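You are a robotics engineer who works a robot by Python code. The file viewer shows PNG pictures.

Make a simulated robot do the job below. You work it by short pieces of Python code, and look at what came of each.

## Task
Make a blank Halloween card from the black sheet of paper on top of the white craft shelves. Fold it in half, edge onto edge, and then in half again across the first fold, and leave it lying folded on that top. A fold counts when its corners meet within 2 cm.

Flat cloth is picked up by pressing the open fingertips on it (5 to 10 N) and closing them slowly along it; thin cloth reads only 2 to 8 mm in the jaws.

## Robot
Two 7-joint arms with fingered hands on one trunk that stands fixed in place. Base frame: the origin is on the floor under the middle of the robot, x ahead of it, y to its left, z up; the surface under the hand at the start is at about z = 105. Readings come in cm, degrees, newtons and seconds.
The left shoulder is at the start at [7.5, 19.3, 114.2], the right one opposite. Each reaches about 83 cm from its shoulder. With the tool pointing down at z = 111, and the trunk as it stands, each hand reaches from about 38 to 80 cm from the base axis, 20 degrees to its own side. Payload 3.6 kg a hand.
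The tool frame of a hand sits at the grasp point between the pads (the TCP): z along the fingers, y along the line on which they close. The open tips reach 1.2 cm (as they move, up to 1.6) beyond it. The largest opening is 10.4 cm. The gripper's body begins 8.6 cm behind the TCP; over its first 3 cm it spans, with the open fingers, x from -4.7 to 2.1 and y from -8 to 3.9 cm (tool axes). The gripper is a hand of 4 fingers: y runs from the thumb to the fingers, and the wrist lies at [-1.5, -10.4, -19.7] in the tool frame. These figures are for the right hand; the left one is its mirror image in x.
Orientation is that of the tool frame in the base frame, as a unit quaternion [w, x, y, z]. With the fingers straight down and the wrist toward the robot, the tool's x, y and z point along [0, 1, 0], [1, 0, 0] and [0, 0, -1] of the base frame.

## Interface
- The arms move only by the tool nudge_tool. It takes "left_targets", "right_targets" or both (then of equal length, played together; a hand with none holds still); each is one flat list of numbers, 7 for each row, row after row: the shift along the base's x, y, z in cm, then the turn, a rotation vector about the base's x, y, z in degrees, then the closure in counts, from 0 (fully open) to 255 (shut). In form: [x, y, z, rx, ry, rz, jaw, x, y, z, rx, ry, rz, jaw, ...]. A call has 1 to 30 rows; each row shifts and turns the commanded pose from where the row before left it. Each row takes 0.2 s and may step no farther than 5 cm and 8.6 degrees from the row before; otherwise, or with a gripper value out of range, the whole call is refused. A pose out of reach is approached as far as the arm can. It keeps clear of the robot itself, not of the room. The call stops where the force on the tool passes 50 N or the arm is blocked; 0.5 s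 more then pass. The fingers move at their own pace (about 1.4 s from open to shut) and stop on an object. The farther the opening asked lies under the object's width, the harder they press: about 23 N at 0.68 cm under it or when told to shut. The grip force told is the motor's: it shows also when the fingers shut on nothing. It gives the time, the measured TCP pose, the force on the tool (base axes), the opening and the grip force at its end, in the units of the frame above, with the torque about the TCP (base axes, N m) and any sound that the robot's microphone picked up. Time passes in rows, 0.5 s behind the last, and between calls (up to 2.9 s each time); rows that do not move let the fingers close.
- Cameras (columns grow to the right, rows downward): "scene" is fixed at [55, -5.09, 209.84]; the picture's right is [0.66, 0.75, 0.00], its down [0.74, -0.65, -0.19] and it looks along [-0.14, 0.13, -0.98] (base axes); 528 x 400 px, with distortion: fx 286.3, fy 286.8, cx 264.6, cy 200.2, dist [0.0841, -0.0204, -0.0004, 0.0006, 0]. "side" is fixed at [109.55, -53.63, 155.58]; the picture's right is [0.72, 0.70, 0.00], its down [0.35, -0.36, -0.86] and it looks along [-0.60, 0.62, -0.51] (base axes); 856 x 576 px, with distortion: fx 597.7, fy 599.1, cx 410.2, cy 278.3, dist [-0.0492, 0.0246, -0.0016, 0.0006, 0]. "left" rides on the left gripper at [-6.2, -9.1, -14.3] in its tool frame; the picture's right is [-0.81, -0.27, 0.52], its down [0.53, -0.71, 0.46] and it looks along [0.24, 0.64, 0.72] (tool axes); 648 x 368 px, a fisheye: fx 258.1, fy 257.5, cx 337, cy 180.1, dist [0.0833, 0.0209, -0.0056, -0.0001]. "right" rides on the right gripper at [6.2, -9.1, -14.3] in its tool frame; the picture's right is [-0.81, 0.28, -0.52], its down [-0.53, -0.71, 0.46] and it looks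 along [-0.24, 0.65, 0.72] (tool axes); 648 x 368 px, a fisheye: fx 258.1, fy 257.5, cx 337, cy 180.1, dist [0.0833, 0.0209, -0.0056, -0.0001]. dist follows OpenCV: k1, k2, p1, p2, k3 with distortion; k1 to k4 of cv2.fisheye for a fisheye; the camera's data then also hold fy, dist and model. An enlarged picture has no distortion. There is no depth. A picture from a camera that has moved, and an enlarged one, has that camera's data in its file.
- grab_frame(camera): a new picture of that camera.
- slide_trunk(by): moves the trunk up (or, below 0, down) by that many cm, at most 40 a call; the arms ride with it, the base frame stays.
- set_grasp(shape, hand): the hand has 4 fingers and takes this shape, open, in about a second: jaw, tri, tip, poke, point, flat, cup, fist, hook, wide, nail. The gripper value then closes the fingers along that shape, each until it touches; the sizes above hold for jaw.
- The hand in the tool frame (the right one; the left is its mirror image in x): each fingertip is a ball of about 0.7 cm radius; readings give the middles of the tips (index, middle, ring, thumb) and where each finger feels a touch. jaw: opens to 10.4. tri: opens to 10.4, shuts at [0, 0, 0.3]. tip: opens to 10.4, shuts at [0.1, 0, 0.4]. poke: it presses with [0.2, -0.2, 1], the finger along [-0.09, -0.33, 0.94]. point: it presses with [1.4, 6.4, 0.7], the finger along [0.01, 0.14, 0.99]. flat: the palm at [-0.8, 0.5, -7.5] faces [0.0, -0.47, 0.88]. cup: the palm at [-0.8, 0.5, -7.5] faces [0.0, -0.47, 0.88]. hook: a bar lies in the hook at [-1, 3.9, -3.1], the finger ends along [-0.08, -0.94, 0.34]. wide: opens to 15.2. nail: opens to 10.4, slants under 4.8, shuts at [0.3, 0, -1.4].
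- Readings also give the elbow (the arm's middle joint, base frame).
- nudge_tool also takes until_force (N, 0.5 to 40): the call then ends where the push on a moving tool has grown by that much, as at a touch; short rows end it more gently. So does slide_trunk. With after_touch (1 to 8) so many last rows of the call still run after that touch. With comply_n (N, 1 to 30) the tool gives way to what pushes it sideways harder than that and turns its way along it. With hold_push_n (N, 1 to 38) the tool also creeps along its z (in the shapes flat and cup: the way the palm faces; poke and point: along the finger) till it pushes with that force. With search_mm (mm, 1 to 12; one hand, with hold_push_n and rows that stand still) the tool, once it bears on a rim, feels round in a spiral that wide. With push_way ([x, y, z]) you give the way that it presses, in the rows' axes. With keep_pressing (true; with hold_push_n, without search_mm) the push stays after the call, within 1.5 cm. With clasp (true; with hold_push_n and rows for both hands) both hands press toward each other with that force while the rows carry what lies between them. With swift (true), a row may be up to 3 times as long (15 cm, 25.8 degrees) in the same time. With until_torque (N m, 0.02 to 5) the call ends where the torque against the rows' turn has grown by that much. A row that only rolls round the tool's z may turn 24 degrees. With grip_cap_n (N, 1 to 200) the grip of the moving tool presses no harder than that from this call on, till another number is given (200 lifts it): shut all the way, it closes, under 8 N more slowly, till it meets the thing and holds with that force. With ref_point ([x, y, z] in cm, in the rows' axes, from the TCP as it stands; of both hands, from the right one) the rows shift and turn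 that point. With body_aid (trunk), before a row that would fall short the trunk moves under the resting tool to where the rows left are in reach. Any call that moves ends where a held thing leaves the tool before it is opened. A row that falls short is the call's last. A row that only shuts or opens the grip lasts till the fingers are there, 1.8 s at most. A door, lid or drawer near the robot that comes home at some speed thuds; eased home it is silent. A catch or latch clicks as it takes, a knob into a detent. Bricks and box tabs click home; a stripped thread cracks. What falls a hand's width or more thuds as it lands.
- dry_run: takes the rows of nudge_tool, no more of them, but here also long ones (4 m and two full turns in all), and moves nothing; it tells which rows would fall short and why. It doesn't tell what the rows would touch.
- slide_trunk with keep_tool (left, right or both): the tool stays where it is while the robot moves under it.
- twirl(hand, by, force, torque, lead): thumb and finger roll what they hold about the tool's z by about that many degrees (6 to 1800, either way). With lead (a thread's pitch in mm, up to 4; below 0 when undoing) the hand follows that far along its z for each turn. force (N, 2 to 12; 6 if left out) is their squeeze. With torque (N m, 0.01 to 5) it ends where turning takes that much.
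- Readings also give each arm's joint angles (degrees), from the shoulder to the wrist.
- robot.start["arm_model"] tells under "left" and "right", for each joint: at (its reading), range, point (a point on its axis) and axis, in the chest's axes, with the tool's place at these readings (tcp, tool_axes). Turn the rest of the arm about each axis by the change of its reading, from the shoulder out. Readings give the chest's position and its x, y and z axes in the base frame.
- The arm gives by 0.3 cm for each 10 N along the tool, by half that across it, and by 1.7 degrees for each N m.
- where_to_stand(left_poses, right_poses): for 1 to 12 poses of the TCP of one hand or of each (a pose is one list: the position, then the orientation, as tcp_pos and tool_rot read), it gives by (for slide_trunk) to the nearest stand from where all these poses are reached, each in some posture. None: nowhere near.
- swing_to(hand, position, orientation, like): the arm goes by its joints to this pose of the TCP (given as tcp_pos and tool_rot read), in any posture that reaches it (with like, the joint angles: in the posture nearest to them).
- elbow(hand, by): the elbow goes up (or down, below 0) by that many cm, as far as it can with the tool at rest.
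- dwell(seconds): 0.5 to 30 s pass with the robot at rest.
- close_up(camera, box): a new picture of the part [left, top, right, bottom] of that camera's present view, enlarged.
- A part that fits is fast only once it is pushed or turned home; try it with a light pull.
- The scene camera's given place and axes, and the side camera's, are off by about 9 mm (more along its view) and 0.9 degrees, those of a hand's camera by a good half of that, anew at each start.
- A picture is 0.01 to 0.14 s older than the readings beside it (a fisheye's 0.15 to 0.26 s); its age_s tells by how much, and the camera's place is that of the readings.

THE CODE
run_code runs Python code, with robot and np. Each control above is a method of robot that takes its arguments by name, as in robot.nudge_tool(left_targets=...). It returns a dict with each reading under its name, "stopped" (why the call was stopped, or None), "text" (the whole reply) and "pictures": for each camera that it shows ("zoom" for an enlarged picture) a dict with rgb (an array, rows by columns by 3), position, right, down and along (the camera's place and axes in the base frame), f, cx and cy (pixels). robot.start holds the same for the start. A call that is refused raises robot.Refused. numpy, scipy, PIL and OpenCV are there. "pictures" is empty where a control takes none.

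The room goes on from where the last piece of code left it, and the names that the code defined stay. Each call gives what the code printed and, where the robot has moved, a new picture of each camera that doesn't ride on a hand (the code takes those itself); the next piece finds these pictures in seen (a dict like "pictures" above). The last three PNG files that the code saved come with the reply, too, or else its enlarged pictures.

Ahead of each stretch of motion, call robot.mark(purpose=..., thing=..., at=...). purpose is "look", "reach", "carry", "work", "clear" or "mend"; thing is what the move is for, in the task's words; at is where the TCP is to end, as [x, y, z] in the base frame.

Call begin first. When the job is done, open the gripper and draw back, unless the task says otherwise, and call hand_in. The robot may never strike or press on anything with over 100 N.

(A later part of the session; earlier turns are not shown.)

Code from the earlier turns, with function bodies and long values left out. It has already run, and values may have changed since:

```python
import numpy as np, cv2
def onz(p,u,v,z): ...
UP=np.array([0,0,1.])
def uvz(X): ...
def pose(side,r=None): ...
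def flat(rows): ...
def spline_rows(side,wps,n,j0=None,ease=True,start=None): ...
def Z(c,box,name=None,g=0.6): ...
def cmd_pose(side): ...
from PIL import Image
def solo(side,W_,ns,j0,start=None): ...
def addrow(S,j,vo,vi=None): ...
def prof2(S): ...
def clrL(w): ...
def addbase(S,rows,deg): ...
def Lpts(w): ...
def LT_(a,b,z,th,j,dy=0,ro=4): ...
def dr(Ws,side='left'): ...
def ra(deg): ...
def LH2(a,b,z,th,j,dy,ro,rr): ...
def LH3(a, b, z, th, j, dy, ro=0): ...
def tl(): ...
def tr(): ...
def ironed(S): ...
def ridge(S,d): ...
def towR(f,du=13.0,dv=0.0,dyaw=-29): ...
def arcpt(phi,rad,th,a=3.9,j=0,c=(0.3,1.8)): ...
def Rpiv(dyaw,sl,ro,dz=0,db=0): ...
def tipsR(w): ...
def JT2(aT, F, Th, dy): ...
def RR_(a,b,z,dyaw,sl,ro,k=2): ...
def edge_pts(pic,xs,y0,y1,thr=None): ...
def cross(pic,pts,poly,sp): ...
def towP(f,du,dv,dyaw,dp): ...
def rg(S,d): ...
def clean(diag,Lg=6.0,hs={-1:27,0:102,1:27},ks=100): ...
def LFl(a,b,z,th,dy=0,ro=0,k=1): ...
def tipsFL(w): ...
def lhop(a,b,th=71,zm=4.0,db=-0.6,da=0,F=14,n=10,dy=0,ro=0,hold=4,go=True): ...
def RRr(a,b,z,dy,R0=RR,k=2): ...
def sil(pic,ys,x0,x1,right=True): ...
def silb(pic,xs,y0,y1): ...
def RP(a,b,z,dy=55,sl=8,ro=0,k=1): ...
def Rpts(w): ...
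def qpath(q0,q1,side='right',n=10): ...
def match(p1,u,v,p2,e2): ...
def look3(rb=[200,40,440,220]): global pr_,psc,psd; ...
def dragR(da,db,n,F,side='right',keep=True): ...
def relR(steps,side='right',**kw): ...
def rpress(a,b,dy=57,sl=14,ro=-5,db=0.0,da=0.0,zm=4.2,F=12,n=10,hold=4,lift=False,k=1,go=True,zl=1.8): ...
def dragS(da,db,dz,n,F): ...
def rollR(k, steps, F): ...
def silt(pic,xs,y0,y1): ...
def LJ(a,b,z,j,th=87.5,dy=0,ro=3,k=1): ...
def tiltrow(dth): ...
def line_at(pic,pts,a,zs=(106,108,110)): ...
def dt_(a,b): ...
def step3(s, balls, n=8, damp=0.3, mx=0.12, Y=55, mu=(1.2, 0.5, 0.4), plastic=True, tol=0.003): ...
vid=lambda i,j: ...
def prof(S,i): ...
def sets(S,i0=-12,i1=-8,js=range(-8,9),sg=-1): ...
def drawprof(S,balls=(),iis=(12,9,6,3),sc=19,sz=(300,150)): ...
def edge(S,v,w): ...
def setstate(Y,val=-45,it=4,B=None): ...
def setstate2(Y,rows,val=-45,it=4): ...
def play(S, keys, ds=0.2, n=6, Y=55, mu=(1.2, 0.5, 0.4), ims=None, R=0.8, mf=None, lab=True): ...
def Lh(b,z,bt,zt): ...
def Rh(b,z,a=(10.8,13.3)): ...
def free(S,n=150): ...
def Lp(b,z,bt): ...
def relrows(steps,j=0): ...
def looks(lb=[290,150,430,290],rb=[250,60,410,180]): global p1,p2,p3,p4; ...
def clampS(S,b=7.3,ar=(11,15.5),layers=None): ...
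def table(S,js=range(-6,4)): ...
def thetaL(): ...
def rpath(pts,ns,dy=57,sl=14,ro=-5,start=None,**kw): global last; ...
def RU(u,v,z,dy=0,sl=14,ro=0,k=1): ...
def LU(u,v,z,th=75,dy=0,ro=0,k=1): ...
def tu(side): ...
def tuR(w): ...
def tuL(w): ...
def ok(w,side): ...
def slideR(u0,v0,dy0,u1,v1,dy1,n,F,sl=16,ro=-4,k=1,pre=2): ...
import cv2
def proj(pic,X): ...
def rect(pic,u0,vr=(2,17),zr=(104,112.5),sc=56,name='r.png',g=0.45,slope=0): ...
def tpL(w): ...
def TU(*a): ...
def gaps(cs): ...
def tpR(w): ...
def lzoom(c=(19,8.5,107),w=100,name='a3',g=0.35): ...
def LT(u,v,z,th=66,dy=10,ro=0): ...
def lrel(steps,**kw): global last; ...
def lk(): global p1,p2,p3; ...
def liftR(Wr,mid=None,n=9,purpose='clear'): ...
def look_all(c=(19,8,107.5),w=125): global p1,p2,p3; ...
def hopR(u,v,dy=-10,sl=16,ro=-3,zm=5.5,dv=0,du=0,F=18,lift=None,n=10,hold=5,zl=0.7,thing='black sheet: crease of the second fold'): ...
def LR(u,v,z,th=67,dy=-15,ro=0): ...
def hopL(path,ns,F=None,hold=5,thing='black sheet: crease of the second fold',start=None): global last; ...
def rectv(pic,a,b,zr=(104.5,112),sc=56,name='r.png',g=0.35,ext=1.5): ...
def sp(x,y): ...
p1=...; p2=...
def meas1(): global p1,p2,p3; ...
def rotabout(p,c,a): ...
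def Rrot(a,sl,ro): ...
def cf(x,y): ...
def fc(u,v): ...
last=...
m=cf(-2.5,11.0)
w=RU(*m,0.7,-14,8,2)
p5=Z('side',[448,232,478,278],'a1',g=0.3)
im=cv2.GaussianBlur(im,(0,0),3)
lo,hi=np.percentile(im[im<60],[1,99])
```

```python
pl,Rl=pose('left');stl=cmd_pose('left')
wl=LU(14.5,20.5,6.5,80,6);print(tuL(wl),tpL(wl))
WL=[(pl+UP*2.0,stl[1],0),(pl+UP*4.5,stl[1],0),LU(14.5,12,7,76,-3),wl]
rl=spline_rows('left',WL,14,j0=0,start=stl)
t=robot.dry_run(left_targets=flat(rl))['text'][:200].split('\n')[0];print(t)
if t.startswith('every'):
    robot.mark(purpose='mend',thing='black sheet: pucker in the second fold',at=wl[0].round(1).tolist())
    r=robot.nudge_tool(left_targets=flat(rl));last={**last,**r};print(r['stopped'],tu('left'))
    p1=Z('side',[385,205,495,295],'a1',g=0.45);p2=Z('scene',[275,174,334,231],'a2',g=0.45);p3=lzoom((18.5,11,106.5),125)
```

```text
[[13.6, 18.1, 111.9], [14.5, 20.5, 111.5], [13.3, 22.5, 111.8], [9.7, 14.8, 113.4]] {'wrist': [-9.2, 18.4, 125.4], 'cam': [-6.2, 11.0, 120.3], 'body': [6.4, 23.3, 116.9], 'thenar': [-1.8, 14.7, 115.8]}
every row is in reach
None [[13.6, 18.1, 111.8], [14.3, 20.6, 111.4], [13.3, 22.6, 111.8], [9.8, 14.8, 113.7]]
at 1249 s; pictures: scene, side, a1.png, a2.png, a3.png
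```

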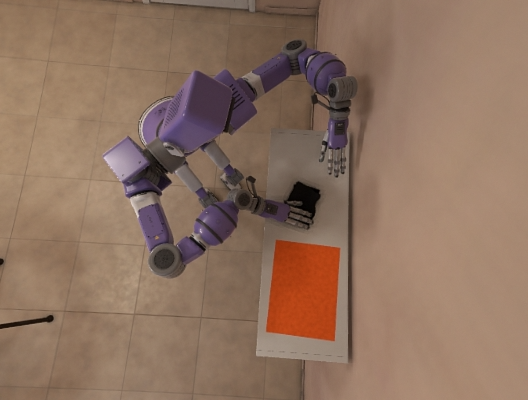

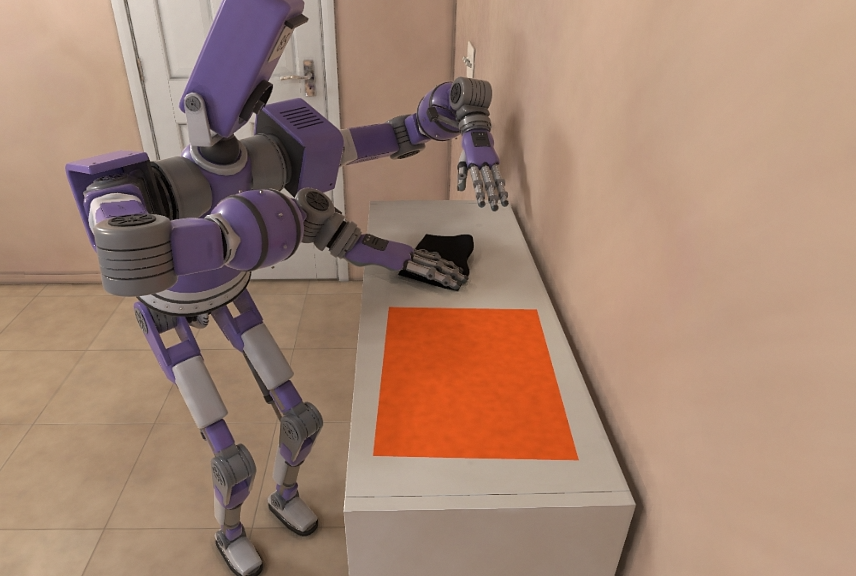

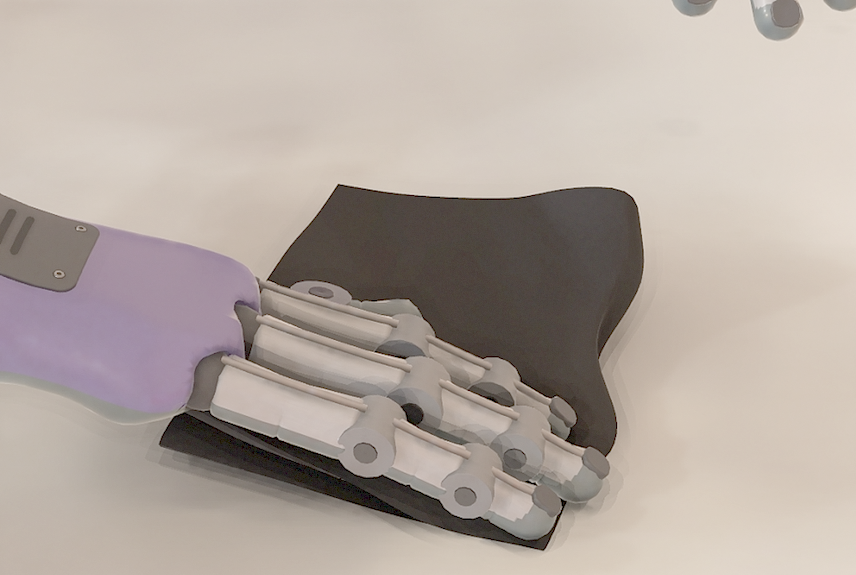

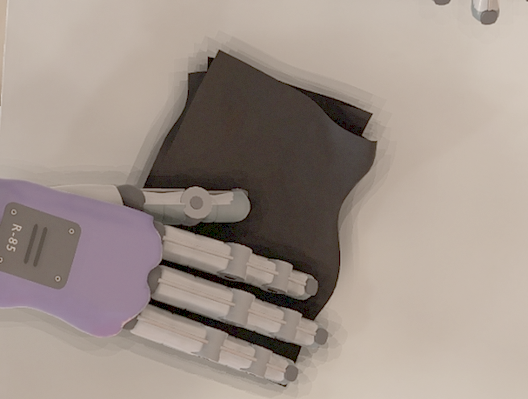

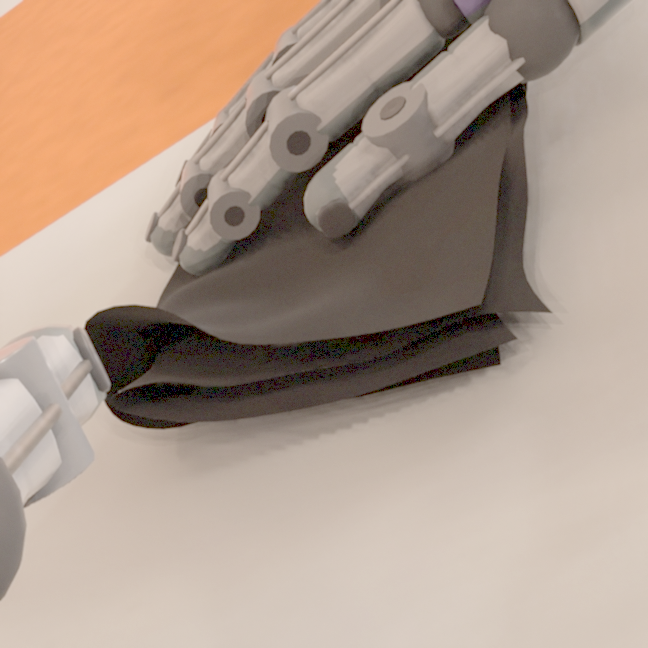

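```python
cs={'D':TU((p1,338,184),(p2,218,50),(p3,482,305)),'A':TU((p2,188,73),(p3,551,312)),'B':TU((p2,208,57),(p3,515,339))}
c=uvz(onz(p3,500,364,105.1));cs['C']=(c,0)
for k,v in cs.items(): print(k,v,fc(*v[0][:2]))
print(gaps(cs))
rectv(p3,(19.3,16.5),(15.8,6.0),zr=(104.3,110),name='a1.png',g=0.3,ext=1.5)
p7=lzoom((20.5,14.3,106.3),50,'a2',g=0.25)
```

```text
D (array([ 15.79,   7.52, 107.01]), array([0.05, 0.06, 0.09])) [-13.81   0.52]
A (array([ 16.68,   6.11, 105.33]), array([0.05, 0.05])) [-12.44  -0.43]
B (array([ 15.89,   7.11, 105.76]), array([0.06, 0.06])) [-13.56   0.18]
C (array([ 16.28,   7.43, 105.1 ]), 0) [-13.32   0.62]
{'DA': 2.37, 'DB': 1.32, 'DC': 1.97, 'AB': 1.34, 'AC': 1.4, 'BC': 0.83}
at 1249 s; pictures: a1.png, a2.png
```

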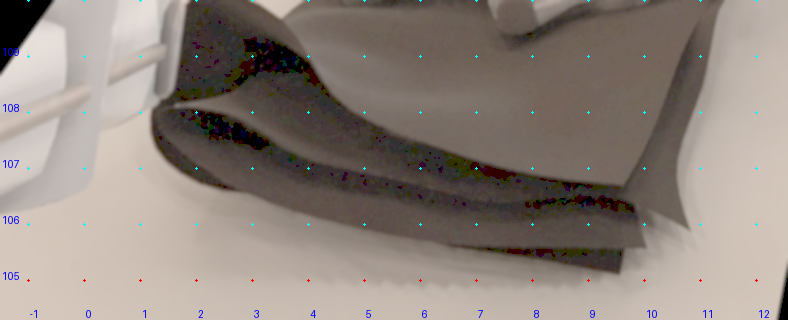

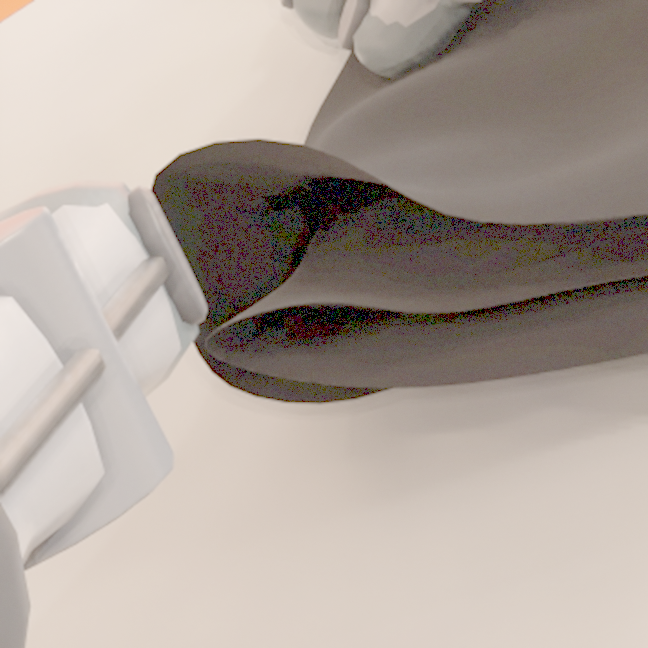

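```python
liftR(RU(27.5,1.5,9.0,0,16,-3),purpose='mend',n=12)
p1=Z('side',[385,205,495,295],'a1',g=0.45);p2=Z('scene',[275,174,334,231],'a2',g=0.45);p3=lzoom((18.5,11,106.5),125)
```

```text
every row is in reach
right fingertips at the last pose, as 
t 1251.4 stopped None
right tcp uvz [ 26.62  -8.94 110.65] F [0.1, 0.5, -1.0] T [0.0, -0.01, -0.03] gap 9.6 grip 0.0 q [147.9, 41.0, -86.1, 131.0, 86.7, -63.5, 49.9] elbow [ 45.68 -44.12 126.7 ]
   tips [[25.2, 0.28, 114.18], [27.41, 1.28, 113.91], [29.72, 0.6, 114.4], [22.3, -3.93, 115.75]]
  | right joints allow a turn about the tool's z of: [140.0, -200.0]
  | chest position: [5.82, -0.03, 115.3]
at 1251 s; pictures: scene, side, a1.png, a2.png, a3.png
```

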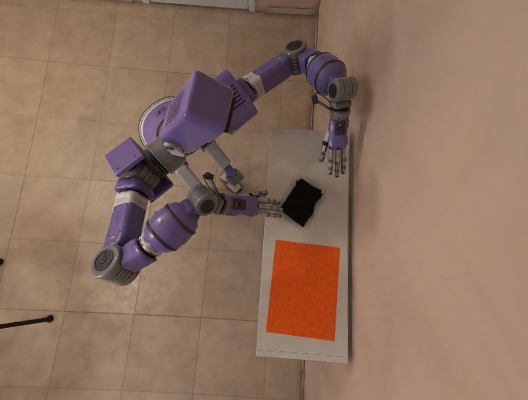

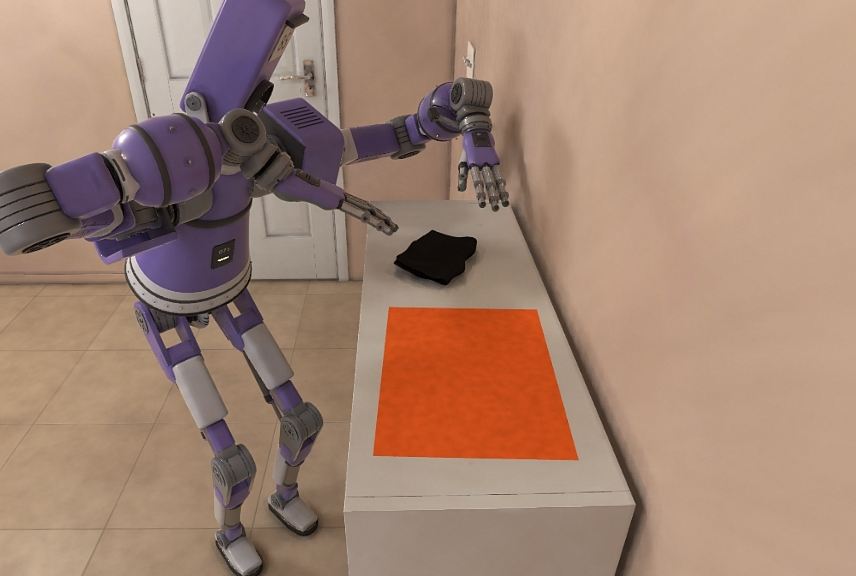

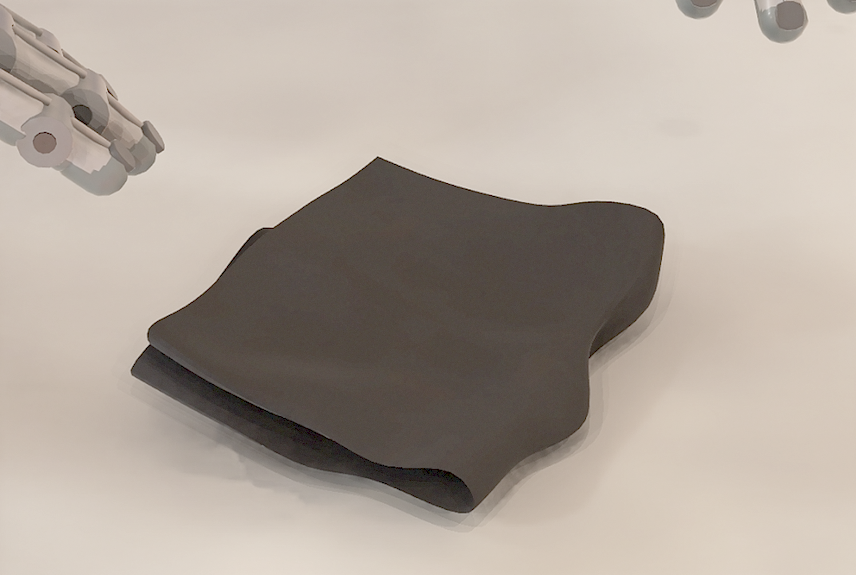

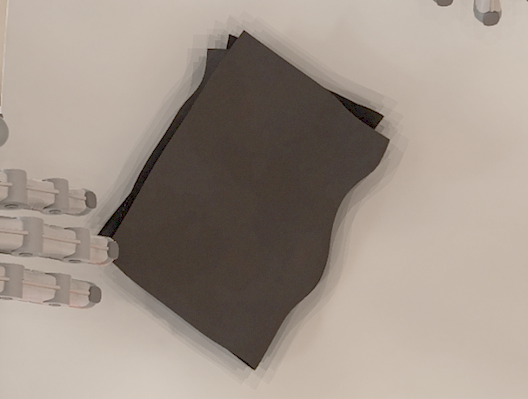

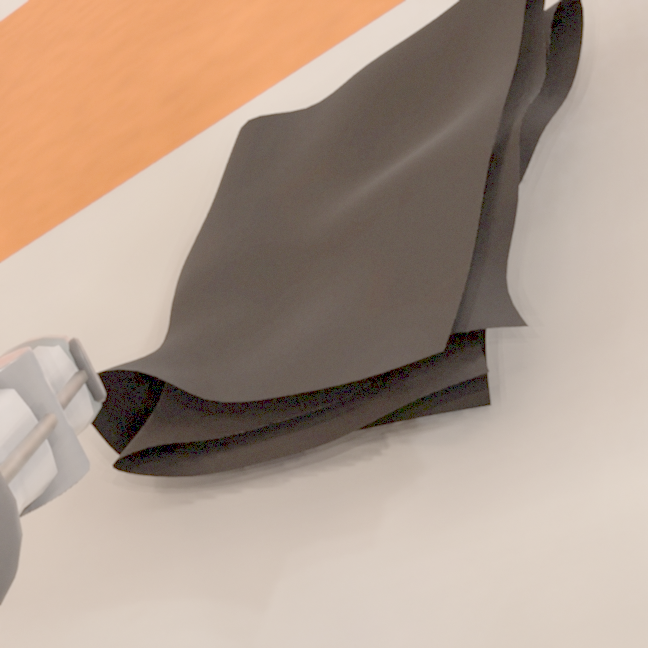

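```python
p4=Z('right',[215,60,375,200],'a3',g=0.3)
cs={'D':TU((p1,377,156),(p2,244,30),(p3,444,350)),'A':TU((p2,207,49),(p3,527,326)),'B':TU((p2,229,35),(p3,487,374))}
c=uvz(onz(p3,490,404,105.1));cs['C']=(c,0)
for k,v in cs.items(): print(k,v)
print(gaps(cs))
print('K',TU((p1,468,511),(p2,255,369)),'M2',TU((p1,131,373),(p2,99,234)),'M1',TU((p1,148,335),(p2,106,243)))
p5=lzoom((15.5,8.5,106.3),50,'a2',g=0.25)
```

```text
D (array([ 14.73,   8.77, 107.34]), array([0.06, 0.12, 0.13]))
A (array([ 15.56,   6.98, 106.18]), array([0.09, 0.09]))
B (array([ 14.78,   8.14, 106.21]), array([0.08, 0.08]))
C (array([ 15.29,   8.13, 105.1 ]), 0)
{'DA': 2.29, 'DB': 1.29, 'DC': 2.4, 'AB': 1.4, 'AC': 1.6, 'BC': 1.22}
K (array([ 32.29,   9.55, 105.83]), array([0.12, 0.12])) M2 (array([ 25.6 ,   1.35, 106.44]), array([0.2, 0.2])) M1 (array([ 26.3 ,   1.71, 107.95]), array([0.12, 0.12]))
at 1251 s; pictures: a3.png, a2.png
```

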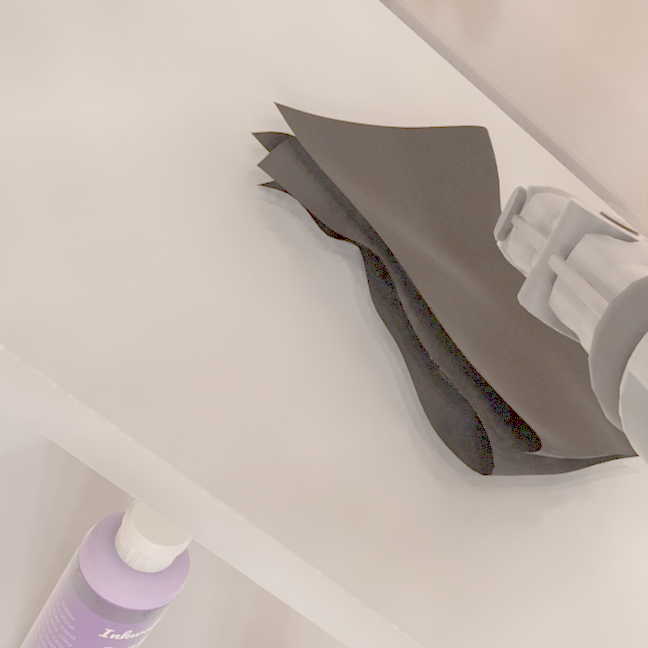

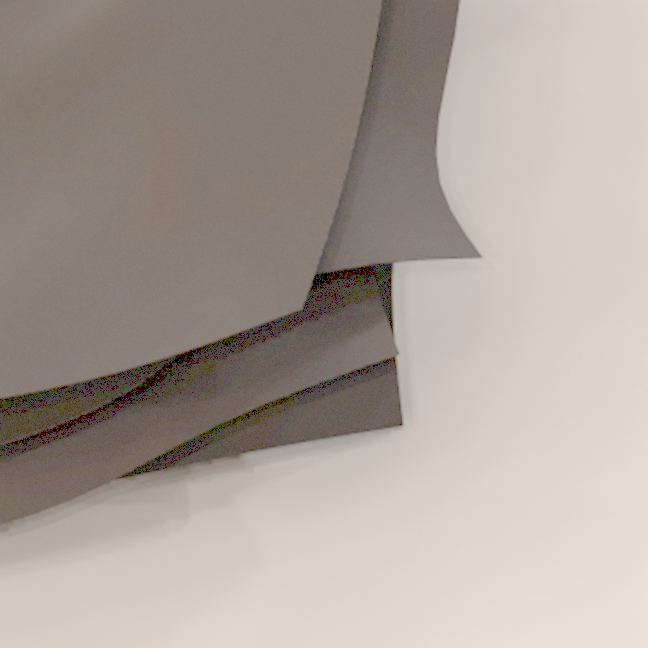

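```python
p6=Z('right',[265,72,315,122],'a3',g=0.3);p7=Z('scene',[292,172,312,192],'a1',g=0.3)
```

```text
at 1251 s; pictures: a3.png, a1.png
```

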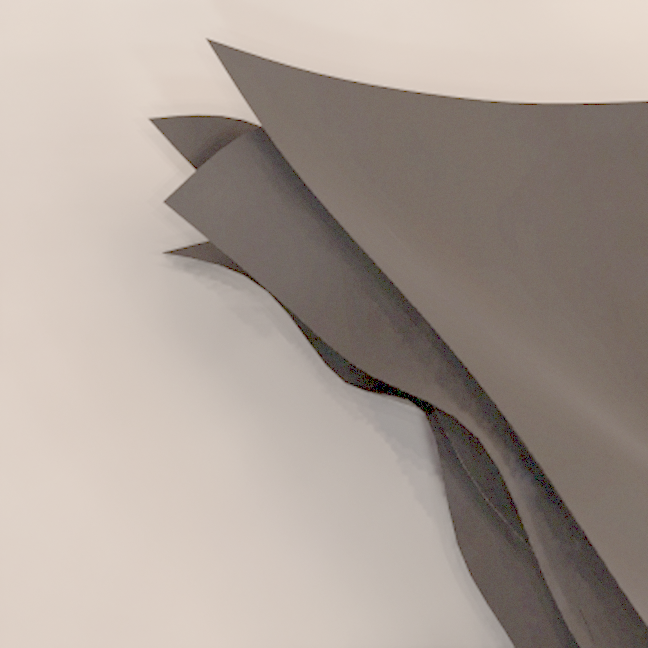

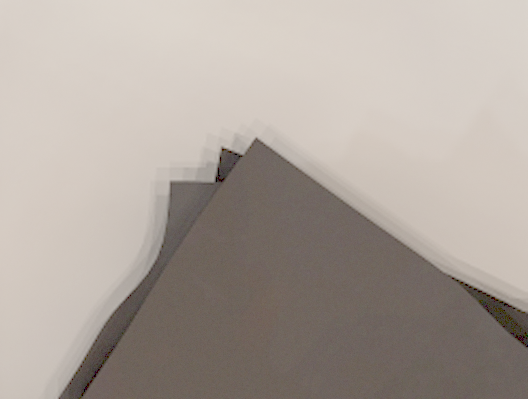

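```python
cs={'D':TU((p5,303,310),(p6,206,39)),'A':TU((p5,483,257),(p6,163,201)),'B':TU((p5,399,354),(p6,148,118)),'C':TU((p5,402,425),(p6,162,253))}
for k,v in cs.items(): print(k,v)
print(gaps(cs))
print('M1',TU((p1,148,335),(p4,540,450)),'M2',TU((p1,131,373),(p4,491,473)))
p4b=Z('right',[265,75,375,180],'a3',g=0.3)
rectv(p4b,(15.3,7.8),(26.0,1.4),zr=(104.5,110.5),name='a2.png');rectv(p3,(19.8,16.3),(14.9,8.0),zr=(104.3,110),name='a1.png',g=0.3,ext=1.5)
```

```text
D (array([ 14.81,   8.71, 107.31]), array([0.13, 0.13]))
A (array([ 15.57,   6.94, 106.26]), array([0.13, 0.13]))
B (array([ 14.77,   8.08, 106.34]), array([0.12, 0.12]))
C (array([ 15.66,   8.13, 104.9 ]), array([0.12, 0.12]))
{'DA': 2.19, 'DB': 1.16, 'DC': 2.62, 'AB': 1.39, 'AC': 1.81, 'BC': 1.69}
M1 (array([ 26.76,   1.56, 108.18]), array([0.01, 0.01])) M2 (array([ 26.15,   1.15, 106.76]), array([0.03, 0.03]))
at 1251 s; pictures: a3.png, a2.png, a1.png
```

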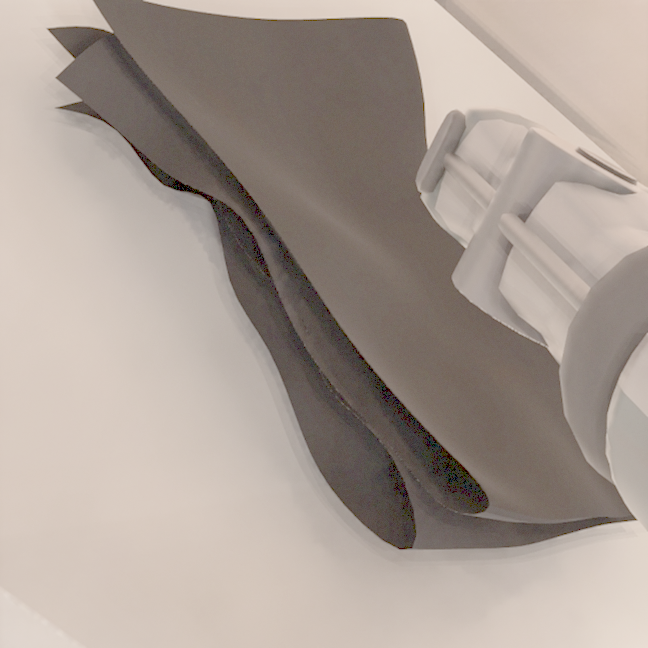

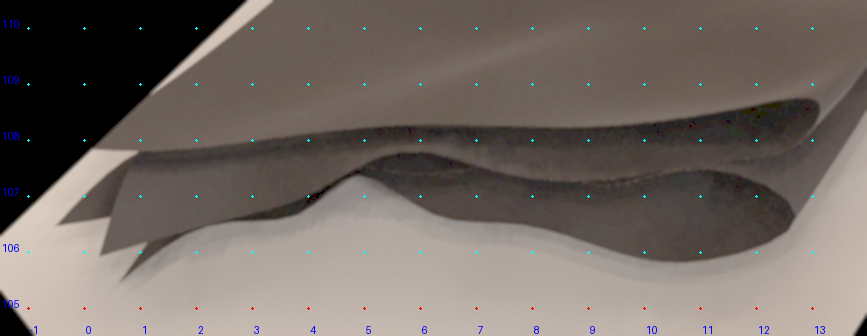

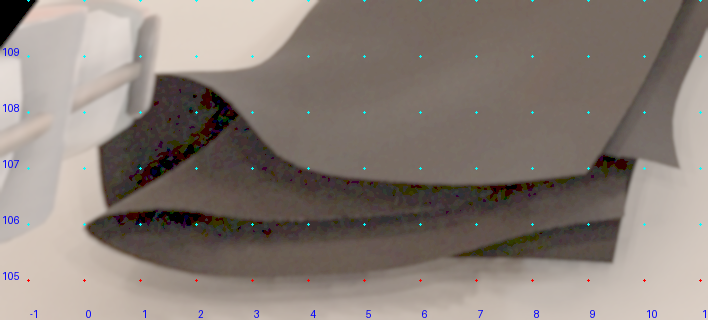

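```python
CO=np.array([26.6,0.1]);CY=-31.
m=cf(-3.6,10.1);w=RU(*m,0.7,-21,9,0);print(m,[fc(*t[:2]) for t in tuR(w)],tuR(w),tpR(w))
hopR(m[0],m[1],dy=-21,sl=9,ro=0,zm=5.0,dv=-0.2,du=0,F=24,n=15,hold=8)
meas1();p3=lzoom((19.5,13,106.5),110)
```

```text
[28.72 10.61] [array([-5.73,  8.57]), array([-3.61, 10.08]), array([-1.33,  9.59]), array([-7.6 ,  3.72])] [[26.1, 10.4, 106.0], [28.7, 10.6, 105.7], [30.4, 9.0, 106.0], [22.0, 7.2, 106.8]] {'wrist': [19.9, -13.5, 115.8], 'cam': [13.8, -7.9, 111.1], 'thenar': [18.7, -4.0, 107.3]}
None [-0.4, 0.4, 1.7]
t 1257.0 stopped None
right tcp uvz [24.43  2.61 99.42] F [1.7, -1.2, 21.6] T [0.7, -1.6, -0.09] gap 0.0 grip 0.0 q [132.7, 16.3, -103.0, 127.5, 32.4, -76.4, 99.6] elbow [ 43.05 -29.72 120.62]
   tips [[26.17, 10.52, 105.77], [28.72, 10.74, 105.6], [30.43, 9.0, 105.73], [21.87, 7.21, 105.9]]
  | left_mean force: [0.16, 0.22, 0.09]
  | right_mean force: [-0.47, -0.93, 14.2]
  | right_still pressing with: 24
  | right joints allow a turn about the tool's z of: [90.0, -70.0]
  | chest position: [5.6, 0.03, 115.58]
cop [ 28.22  10.09 105.05]
at 1257 s; pictures: scene, side, a1.png, a2.png, a3.png
```

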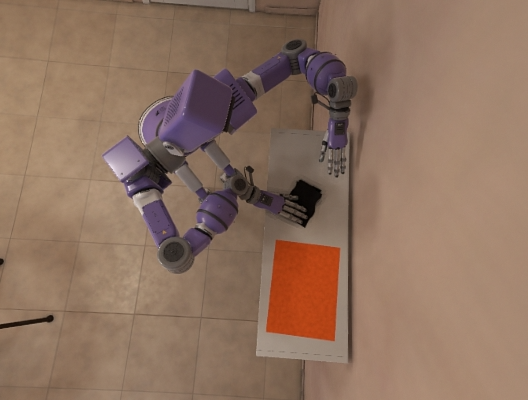

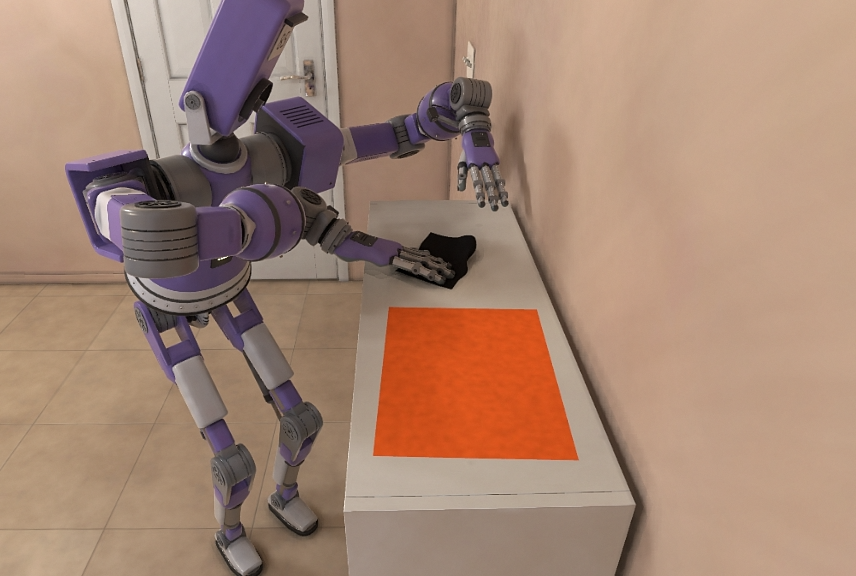

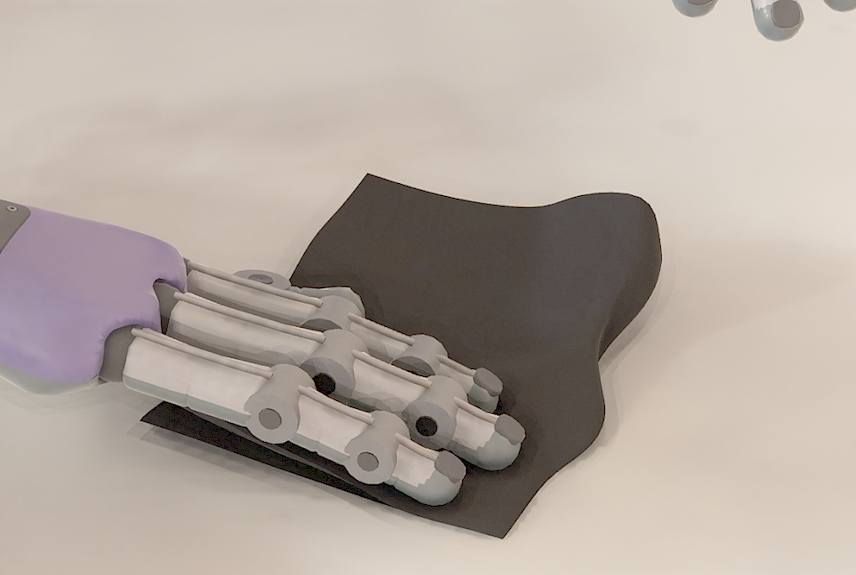

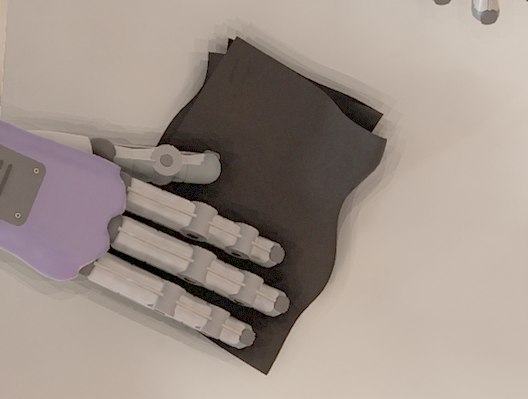

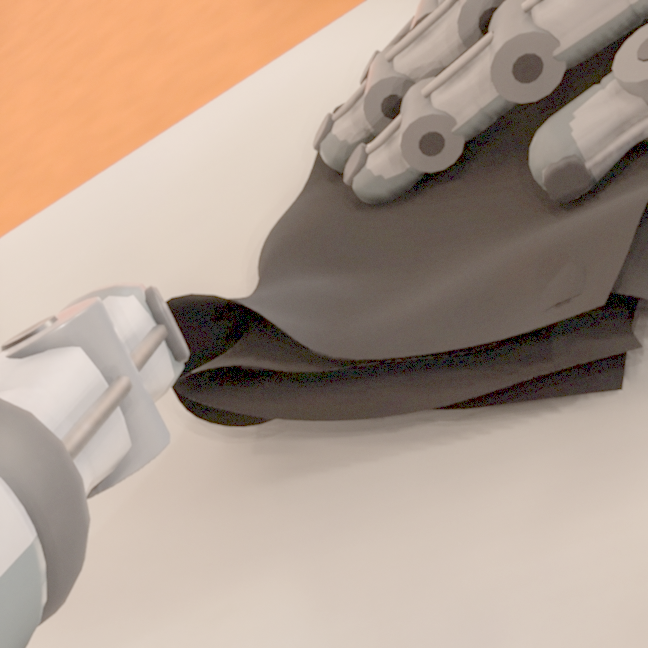

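```python
for n,t in [('K',TU((p1,502,538),(p2,267,374))),('bulge',TU((p1,604,425),(p2,330,275))),('dimple',TU((p1,598,358),(p2,340,210))),('shoulder',TU((p1,648,203),(p2,386,140))),('top',TU((p1,612,192),(p2,362,131),(p3,205,294))),('inner',TU((p2,383,115),(p3,176,380))),('D',TU((p1,367,173),(p2,237,38),(p3,606,305))),('valley',TU((p1,540,206),(p3,345,358)))]: print(n,t,fc(*t[0][:2]))
p5=Z('side',[448,232,484,278],'a1',g=0.3);p6=Z('scene',[302,184,324,212],'a2',g=0.3)
```

```text
K (array([ 32.46,  10.35, 105.09]), array([0.04, 0.04])) [-0.26 11.8 ]
bulge (array([ 27.27,  13.65, 105.33]), array([0.04, 0.04])) [-6.4  11.96]
dimple (array([ 23.86,  14.07, 105.5 ]), array([0.05, 0.05])) [-9.54 10.56]
shoulder (array([ 20.73,  15.83, 108.64]), array([0.11, 0.11])) [-13.13  10.46]
top (array([ 20.26,  14.62, 108.64]), array([0.2 , 0.12, 0.3 ])) [-12.91   9.18]
inner (array([ 19.27,  15.82, 107.79]), array([0.15, 0.15])) [-14.38   9.7 ]
D (array([ 15.05,   8.4 , 106.95]), array([0.09, 0.18, 0.24])) [-14.18   1.17]
valley (array([ 17.77,  12.82, 107.09]), array([0.35, 0.35])) [-14.12   6.36]
at 1257 s; pictures: a1.png, a2.png
```

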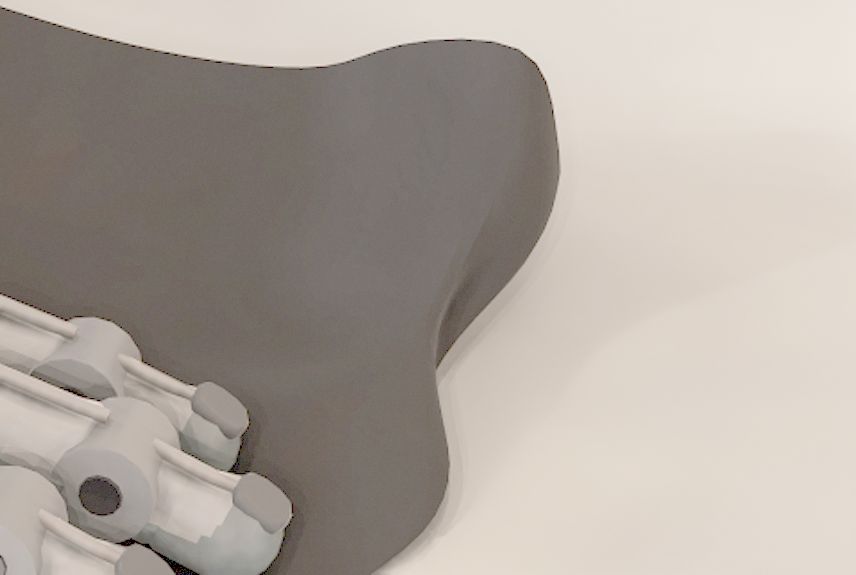

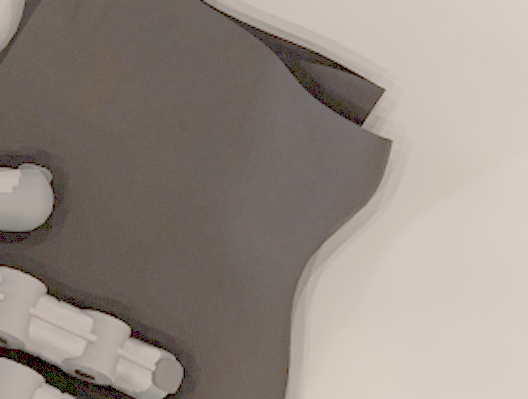

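```python
def LC(x,y,z,th=72,dy=-11,ro=6):
    q=cf(x,y);return LR(q[0],q[1],z,th,dy,ro)
print(tuL(LC(-13.5,9.4,0.8)),tpL(LC(-13.5,9.4,0.8)))
Ws=[LC(-13.0,10.5,6.6,75,-6,4),LC(-12.0,9.3,5.3),LC(-12.1,9.3,4.1),LC(-12.85,9.35,3.0),LC(-13.15,9.4,2.4)]
rows=spline_rows('left',Ws[:2],9,j0=0)+solo('left',Ws[2:],[2,3,2],0,start=Ws[1][:2])
t=robot.dry_run(left_targets=flat(rows))['text'][:200].split('\n')[0];print(t)
if t.startswith('every'):
    robot.mark(purpose='mend',thing='black sheet: crease of the second fold',at=Ws[-1][0].round(1).tolist())
    r=robot.nudge_tool(left_targets=flat(rows));last={**last,**r};print(r['stopped'],r['left_contact_force'],tu('left'),[fc(*t[:2]) for t in tu('left')])
    p1=Z('side',[415,215,495,295],'a1',g=0.35);p2=Z('scene',[290,176,326,215],'a2',g=0.35)
```

```text
[[18.9, 10.9, 106.3], [20.5, 12.9, 105.9], [19.9, 15.1, 105.8], [14.0, 9.0, 107.4]] {'wrist': [-4.4, 19.2, 115.7], 'cam': [-3.1, 10.6, 111.9], 'body': [12.9, 18.4, 109.6], 'thenar': [2.8, 12.3, 107.8]}
every row is in reach
None [0.5, 0.2, 0.2] [[19.2, 10.7, 107.9], [20.7, 12.8, 107.5], [20.2, 14.9, 107.6], [14.3, 8.8, 109.1]] [array([-11.8 ,   5.27]), array([-11.6 ,   7.85]), array([-13.11,   9.39]), array([-15.02,   1.12])]
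at 1261 s; pictures: scene, side, a1.png, a2.png
```

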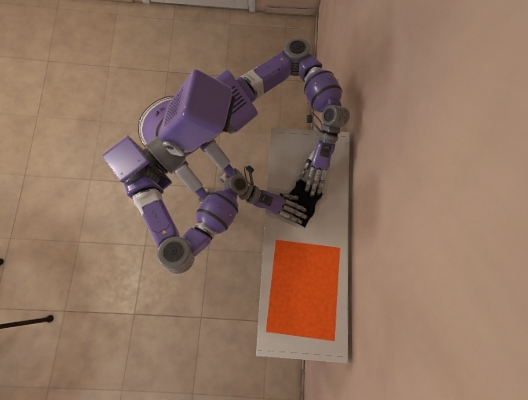

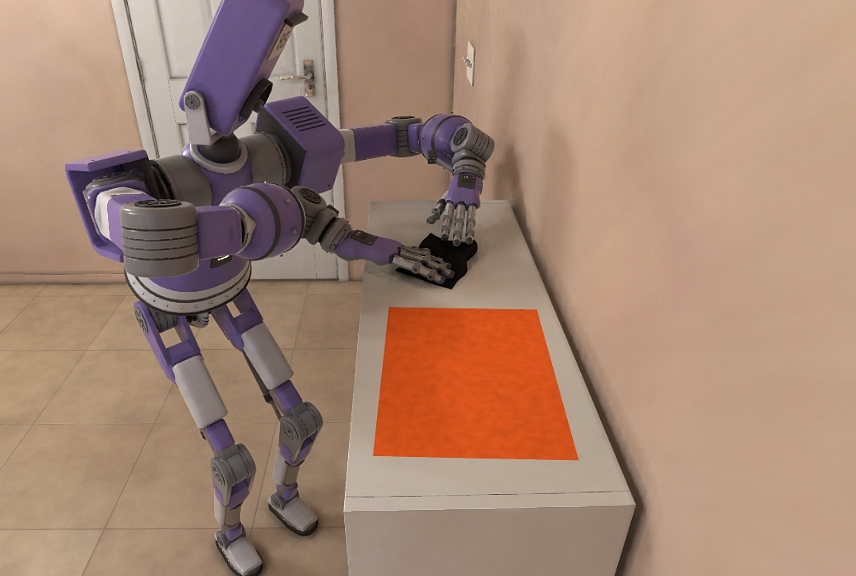

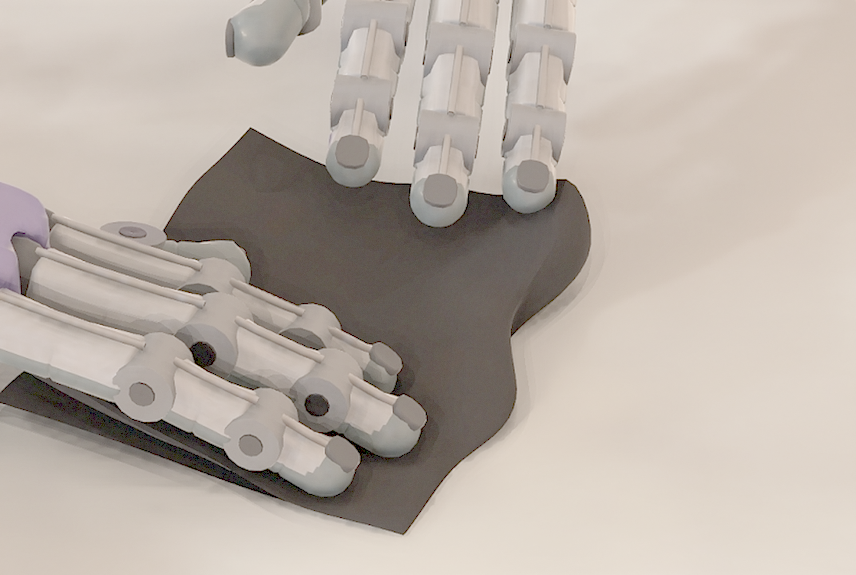

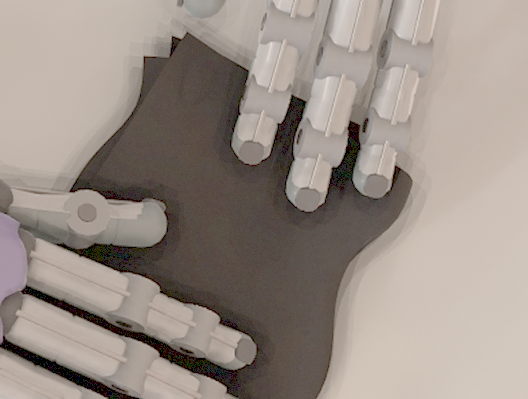

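```python
p5=Z('side',[452,232,484,268],'a1',g=0.3);p6=Z('scene',[306,184,324,204],'a2',g=0.25);p3=Z('right',[255,40,375,160],'a3',g=0.3)
```

```text
at 1261 s; pictures: a1.png, a2.png, a3.png
```

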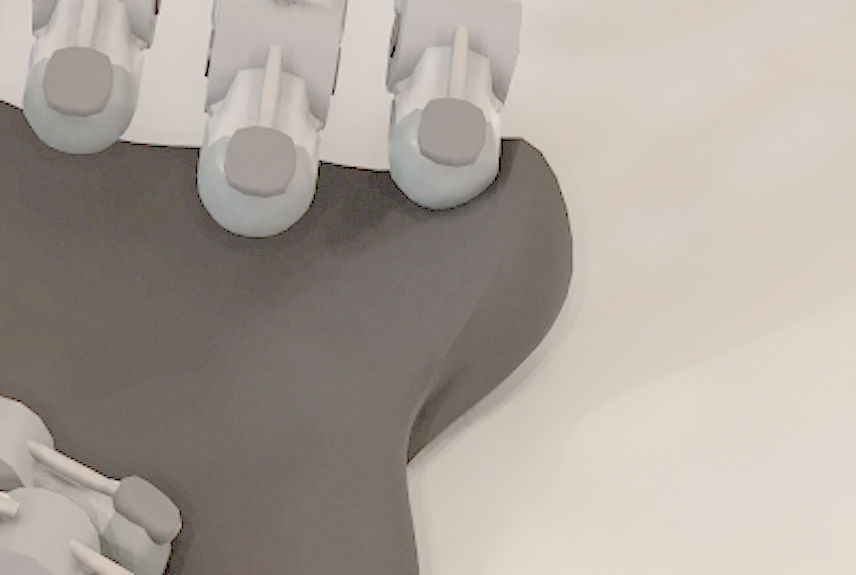

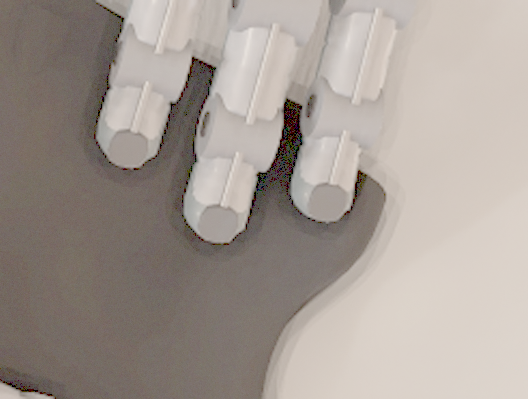

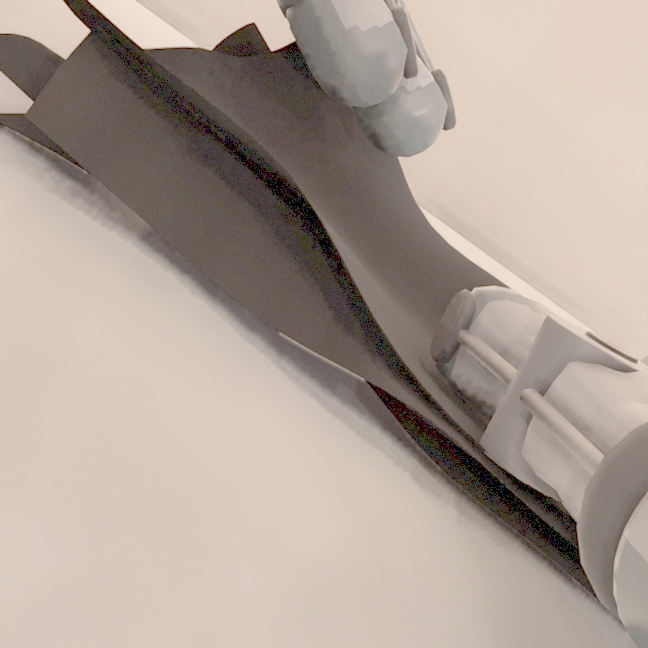

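```python
t=TU((p5,523,140),(p6,372,180));print(t,fc(*t[0][:2]))
t=TU((p5,572,255),(p6,384,200));print(t,fc(*t[0][:2]))
hopL([LC(-13.15,9.5,1.5),LC(-13.2,9.6,0.8)],[3,3],F=None,start=LC(-13.15,9.4,2.4)[:2])
p5=Z('side',[452,232,484,268],'a1',g=0.3);p6=Z('scene',[306,184,324,204],'a2',g=0.25);p1=Z('side',[415,215,495,295],'a3',g=0.35)
```

```text
(array([ 20.09,  15.95, 107.66]), array([0.08, 0.08])) [-13.74  10.23]
(array([ 20.21,  16.56, 106.14]), array([0.02, 0.02])) [-13.95  10.82]
None [-1.5, -0.3, 2.0] [[19.1, 11.0, 106.4], [20.6, 12.8, 106.3], [20.1, 15.4, 106.4], [14.2, 9.1, 107.5]]
at 1263 s; pictures: scene, side, a1.png, a2.png, a3.png
```

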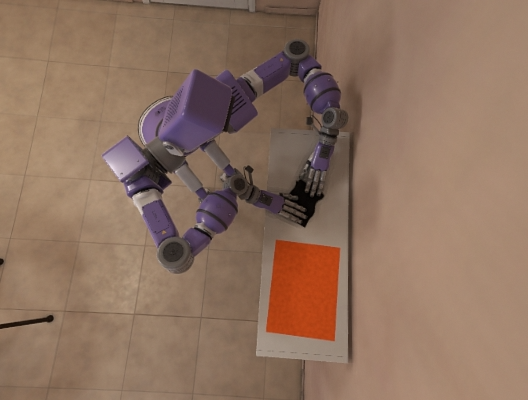

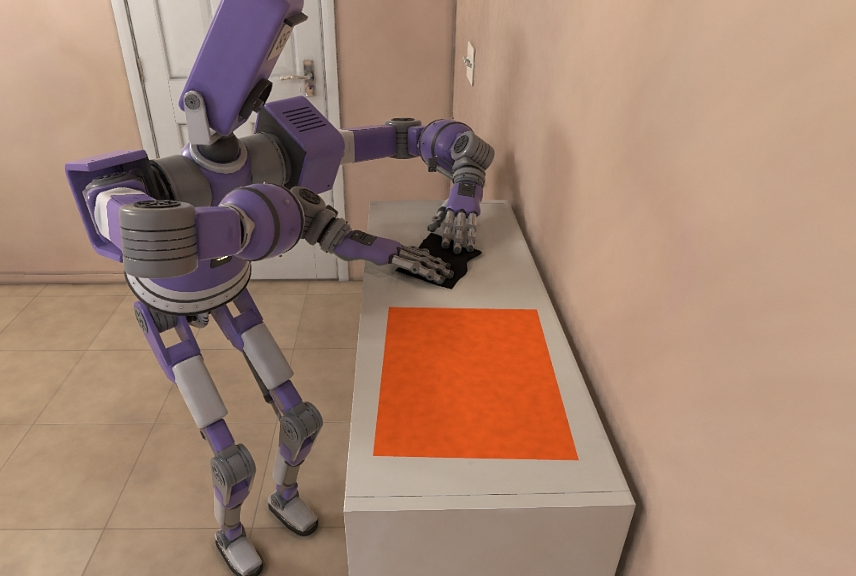

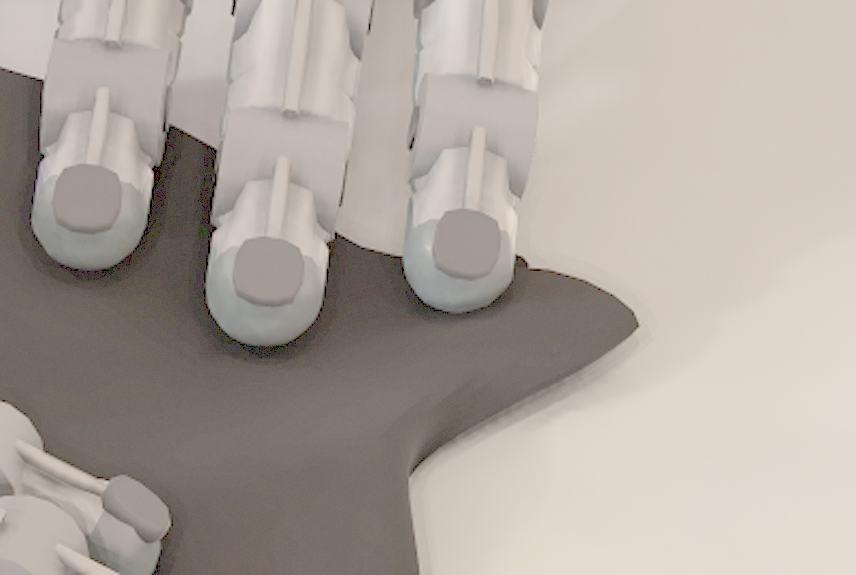

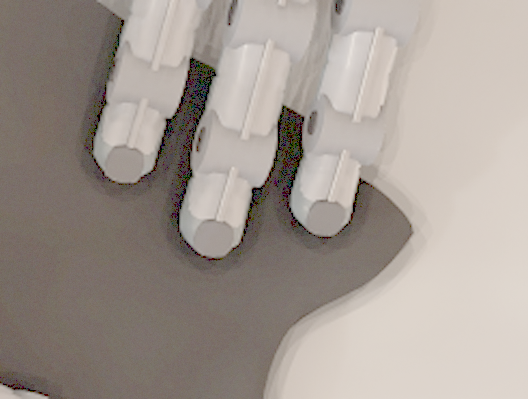

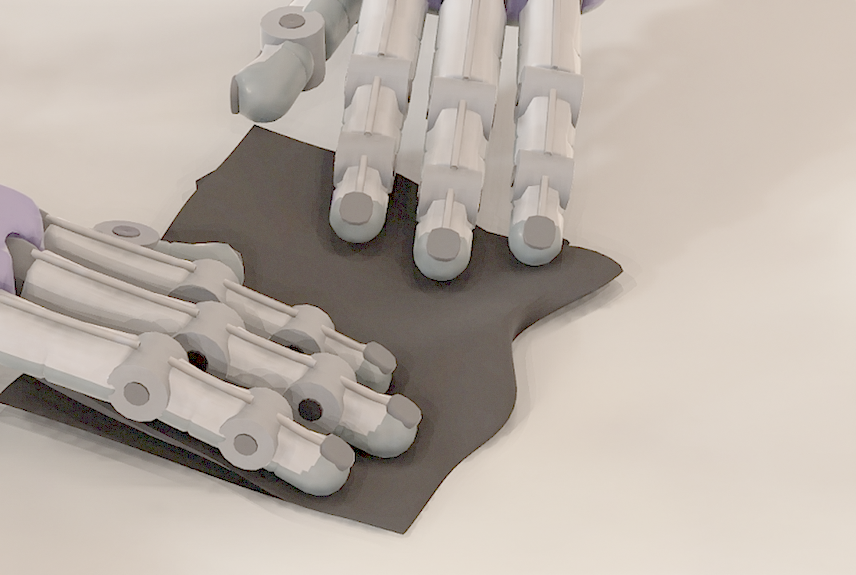

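```python
t=TU((p5,638,326),(p6,412,229));print('apex',t,fc(*t[0][:2]))
for q in [(362,180),(390,262),(350,295),(310,315),(285,338),(268,385)]:
    a=uvz(onz(p6,*q,105.5));print(q,fc(*a[:2]))
print([fc(*t[:2]) for t in tu('left')])
p2=Z('scene',[290,176,326,215],'a2',g=0.35)
```

```text
apex (array([ 20.7 ,  17.33, 105.4 ]), array([0.02, 0.02])) [-13.93  11.73]
(362, 180) [-14.27  10.23]
(390, 262) [-13.   11.7]
(350, 295) [-11.87  11.33]
(310, 315) [-11.01  10.81]
(285, 338) [-10.26  10.61]
(268, 385) [-9.15 10.83]
[array([-12.04,   5.48]), array([-11.68,   7.8 ]), array([-13.45,   9.77]), array([-15.26,   1.33])]
at 1263 s; pictures: a2.png
```

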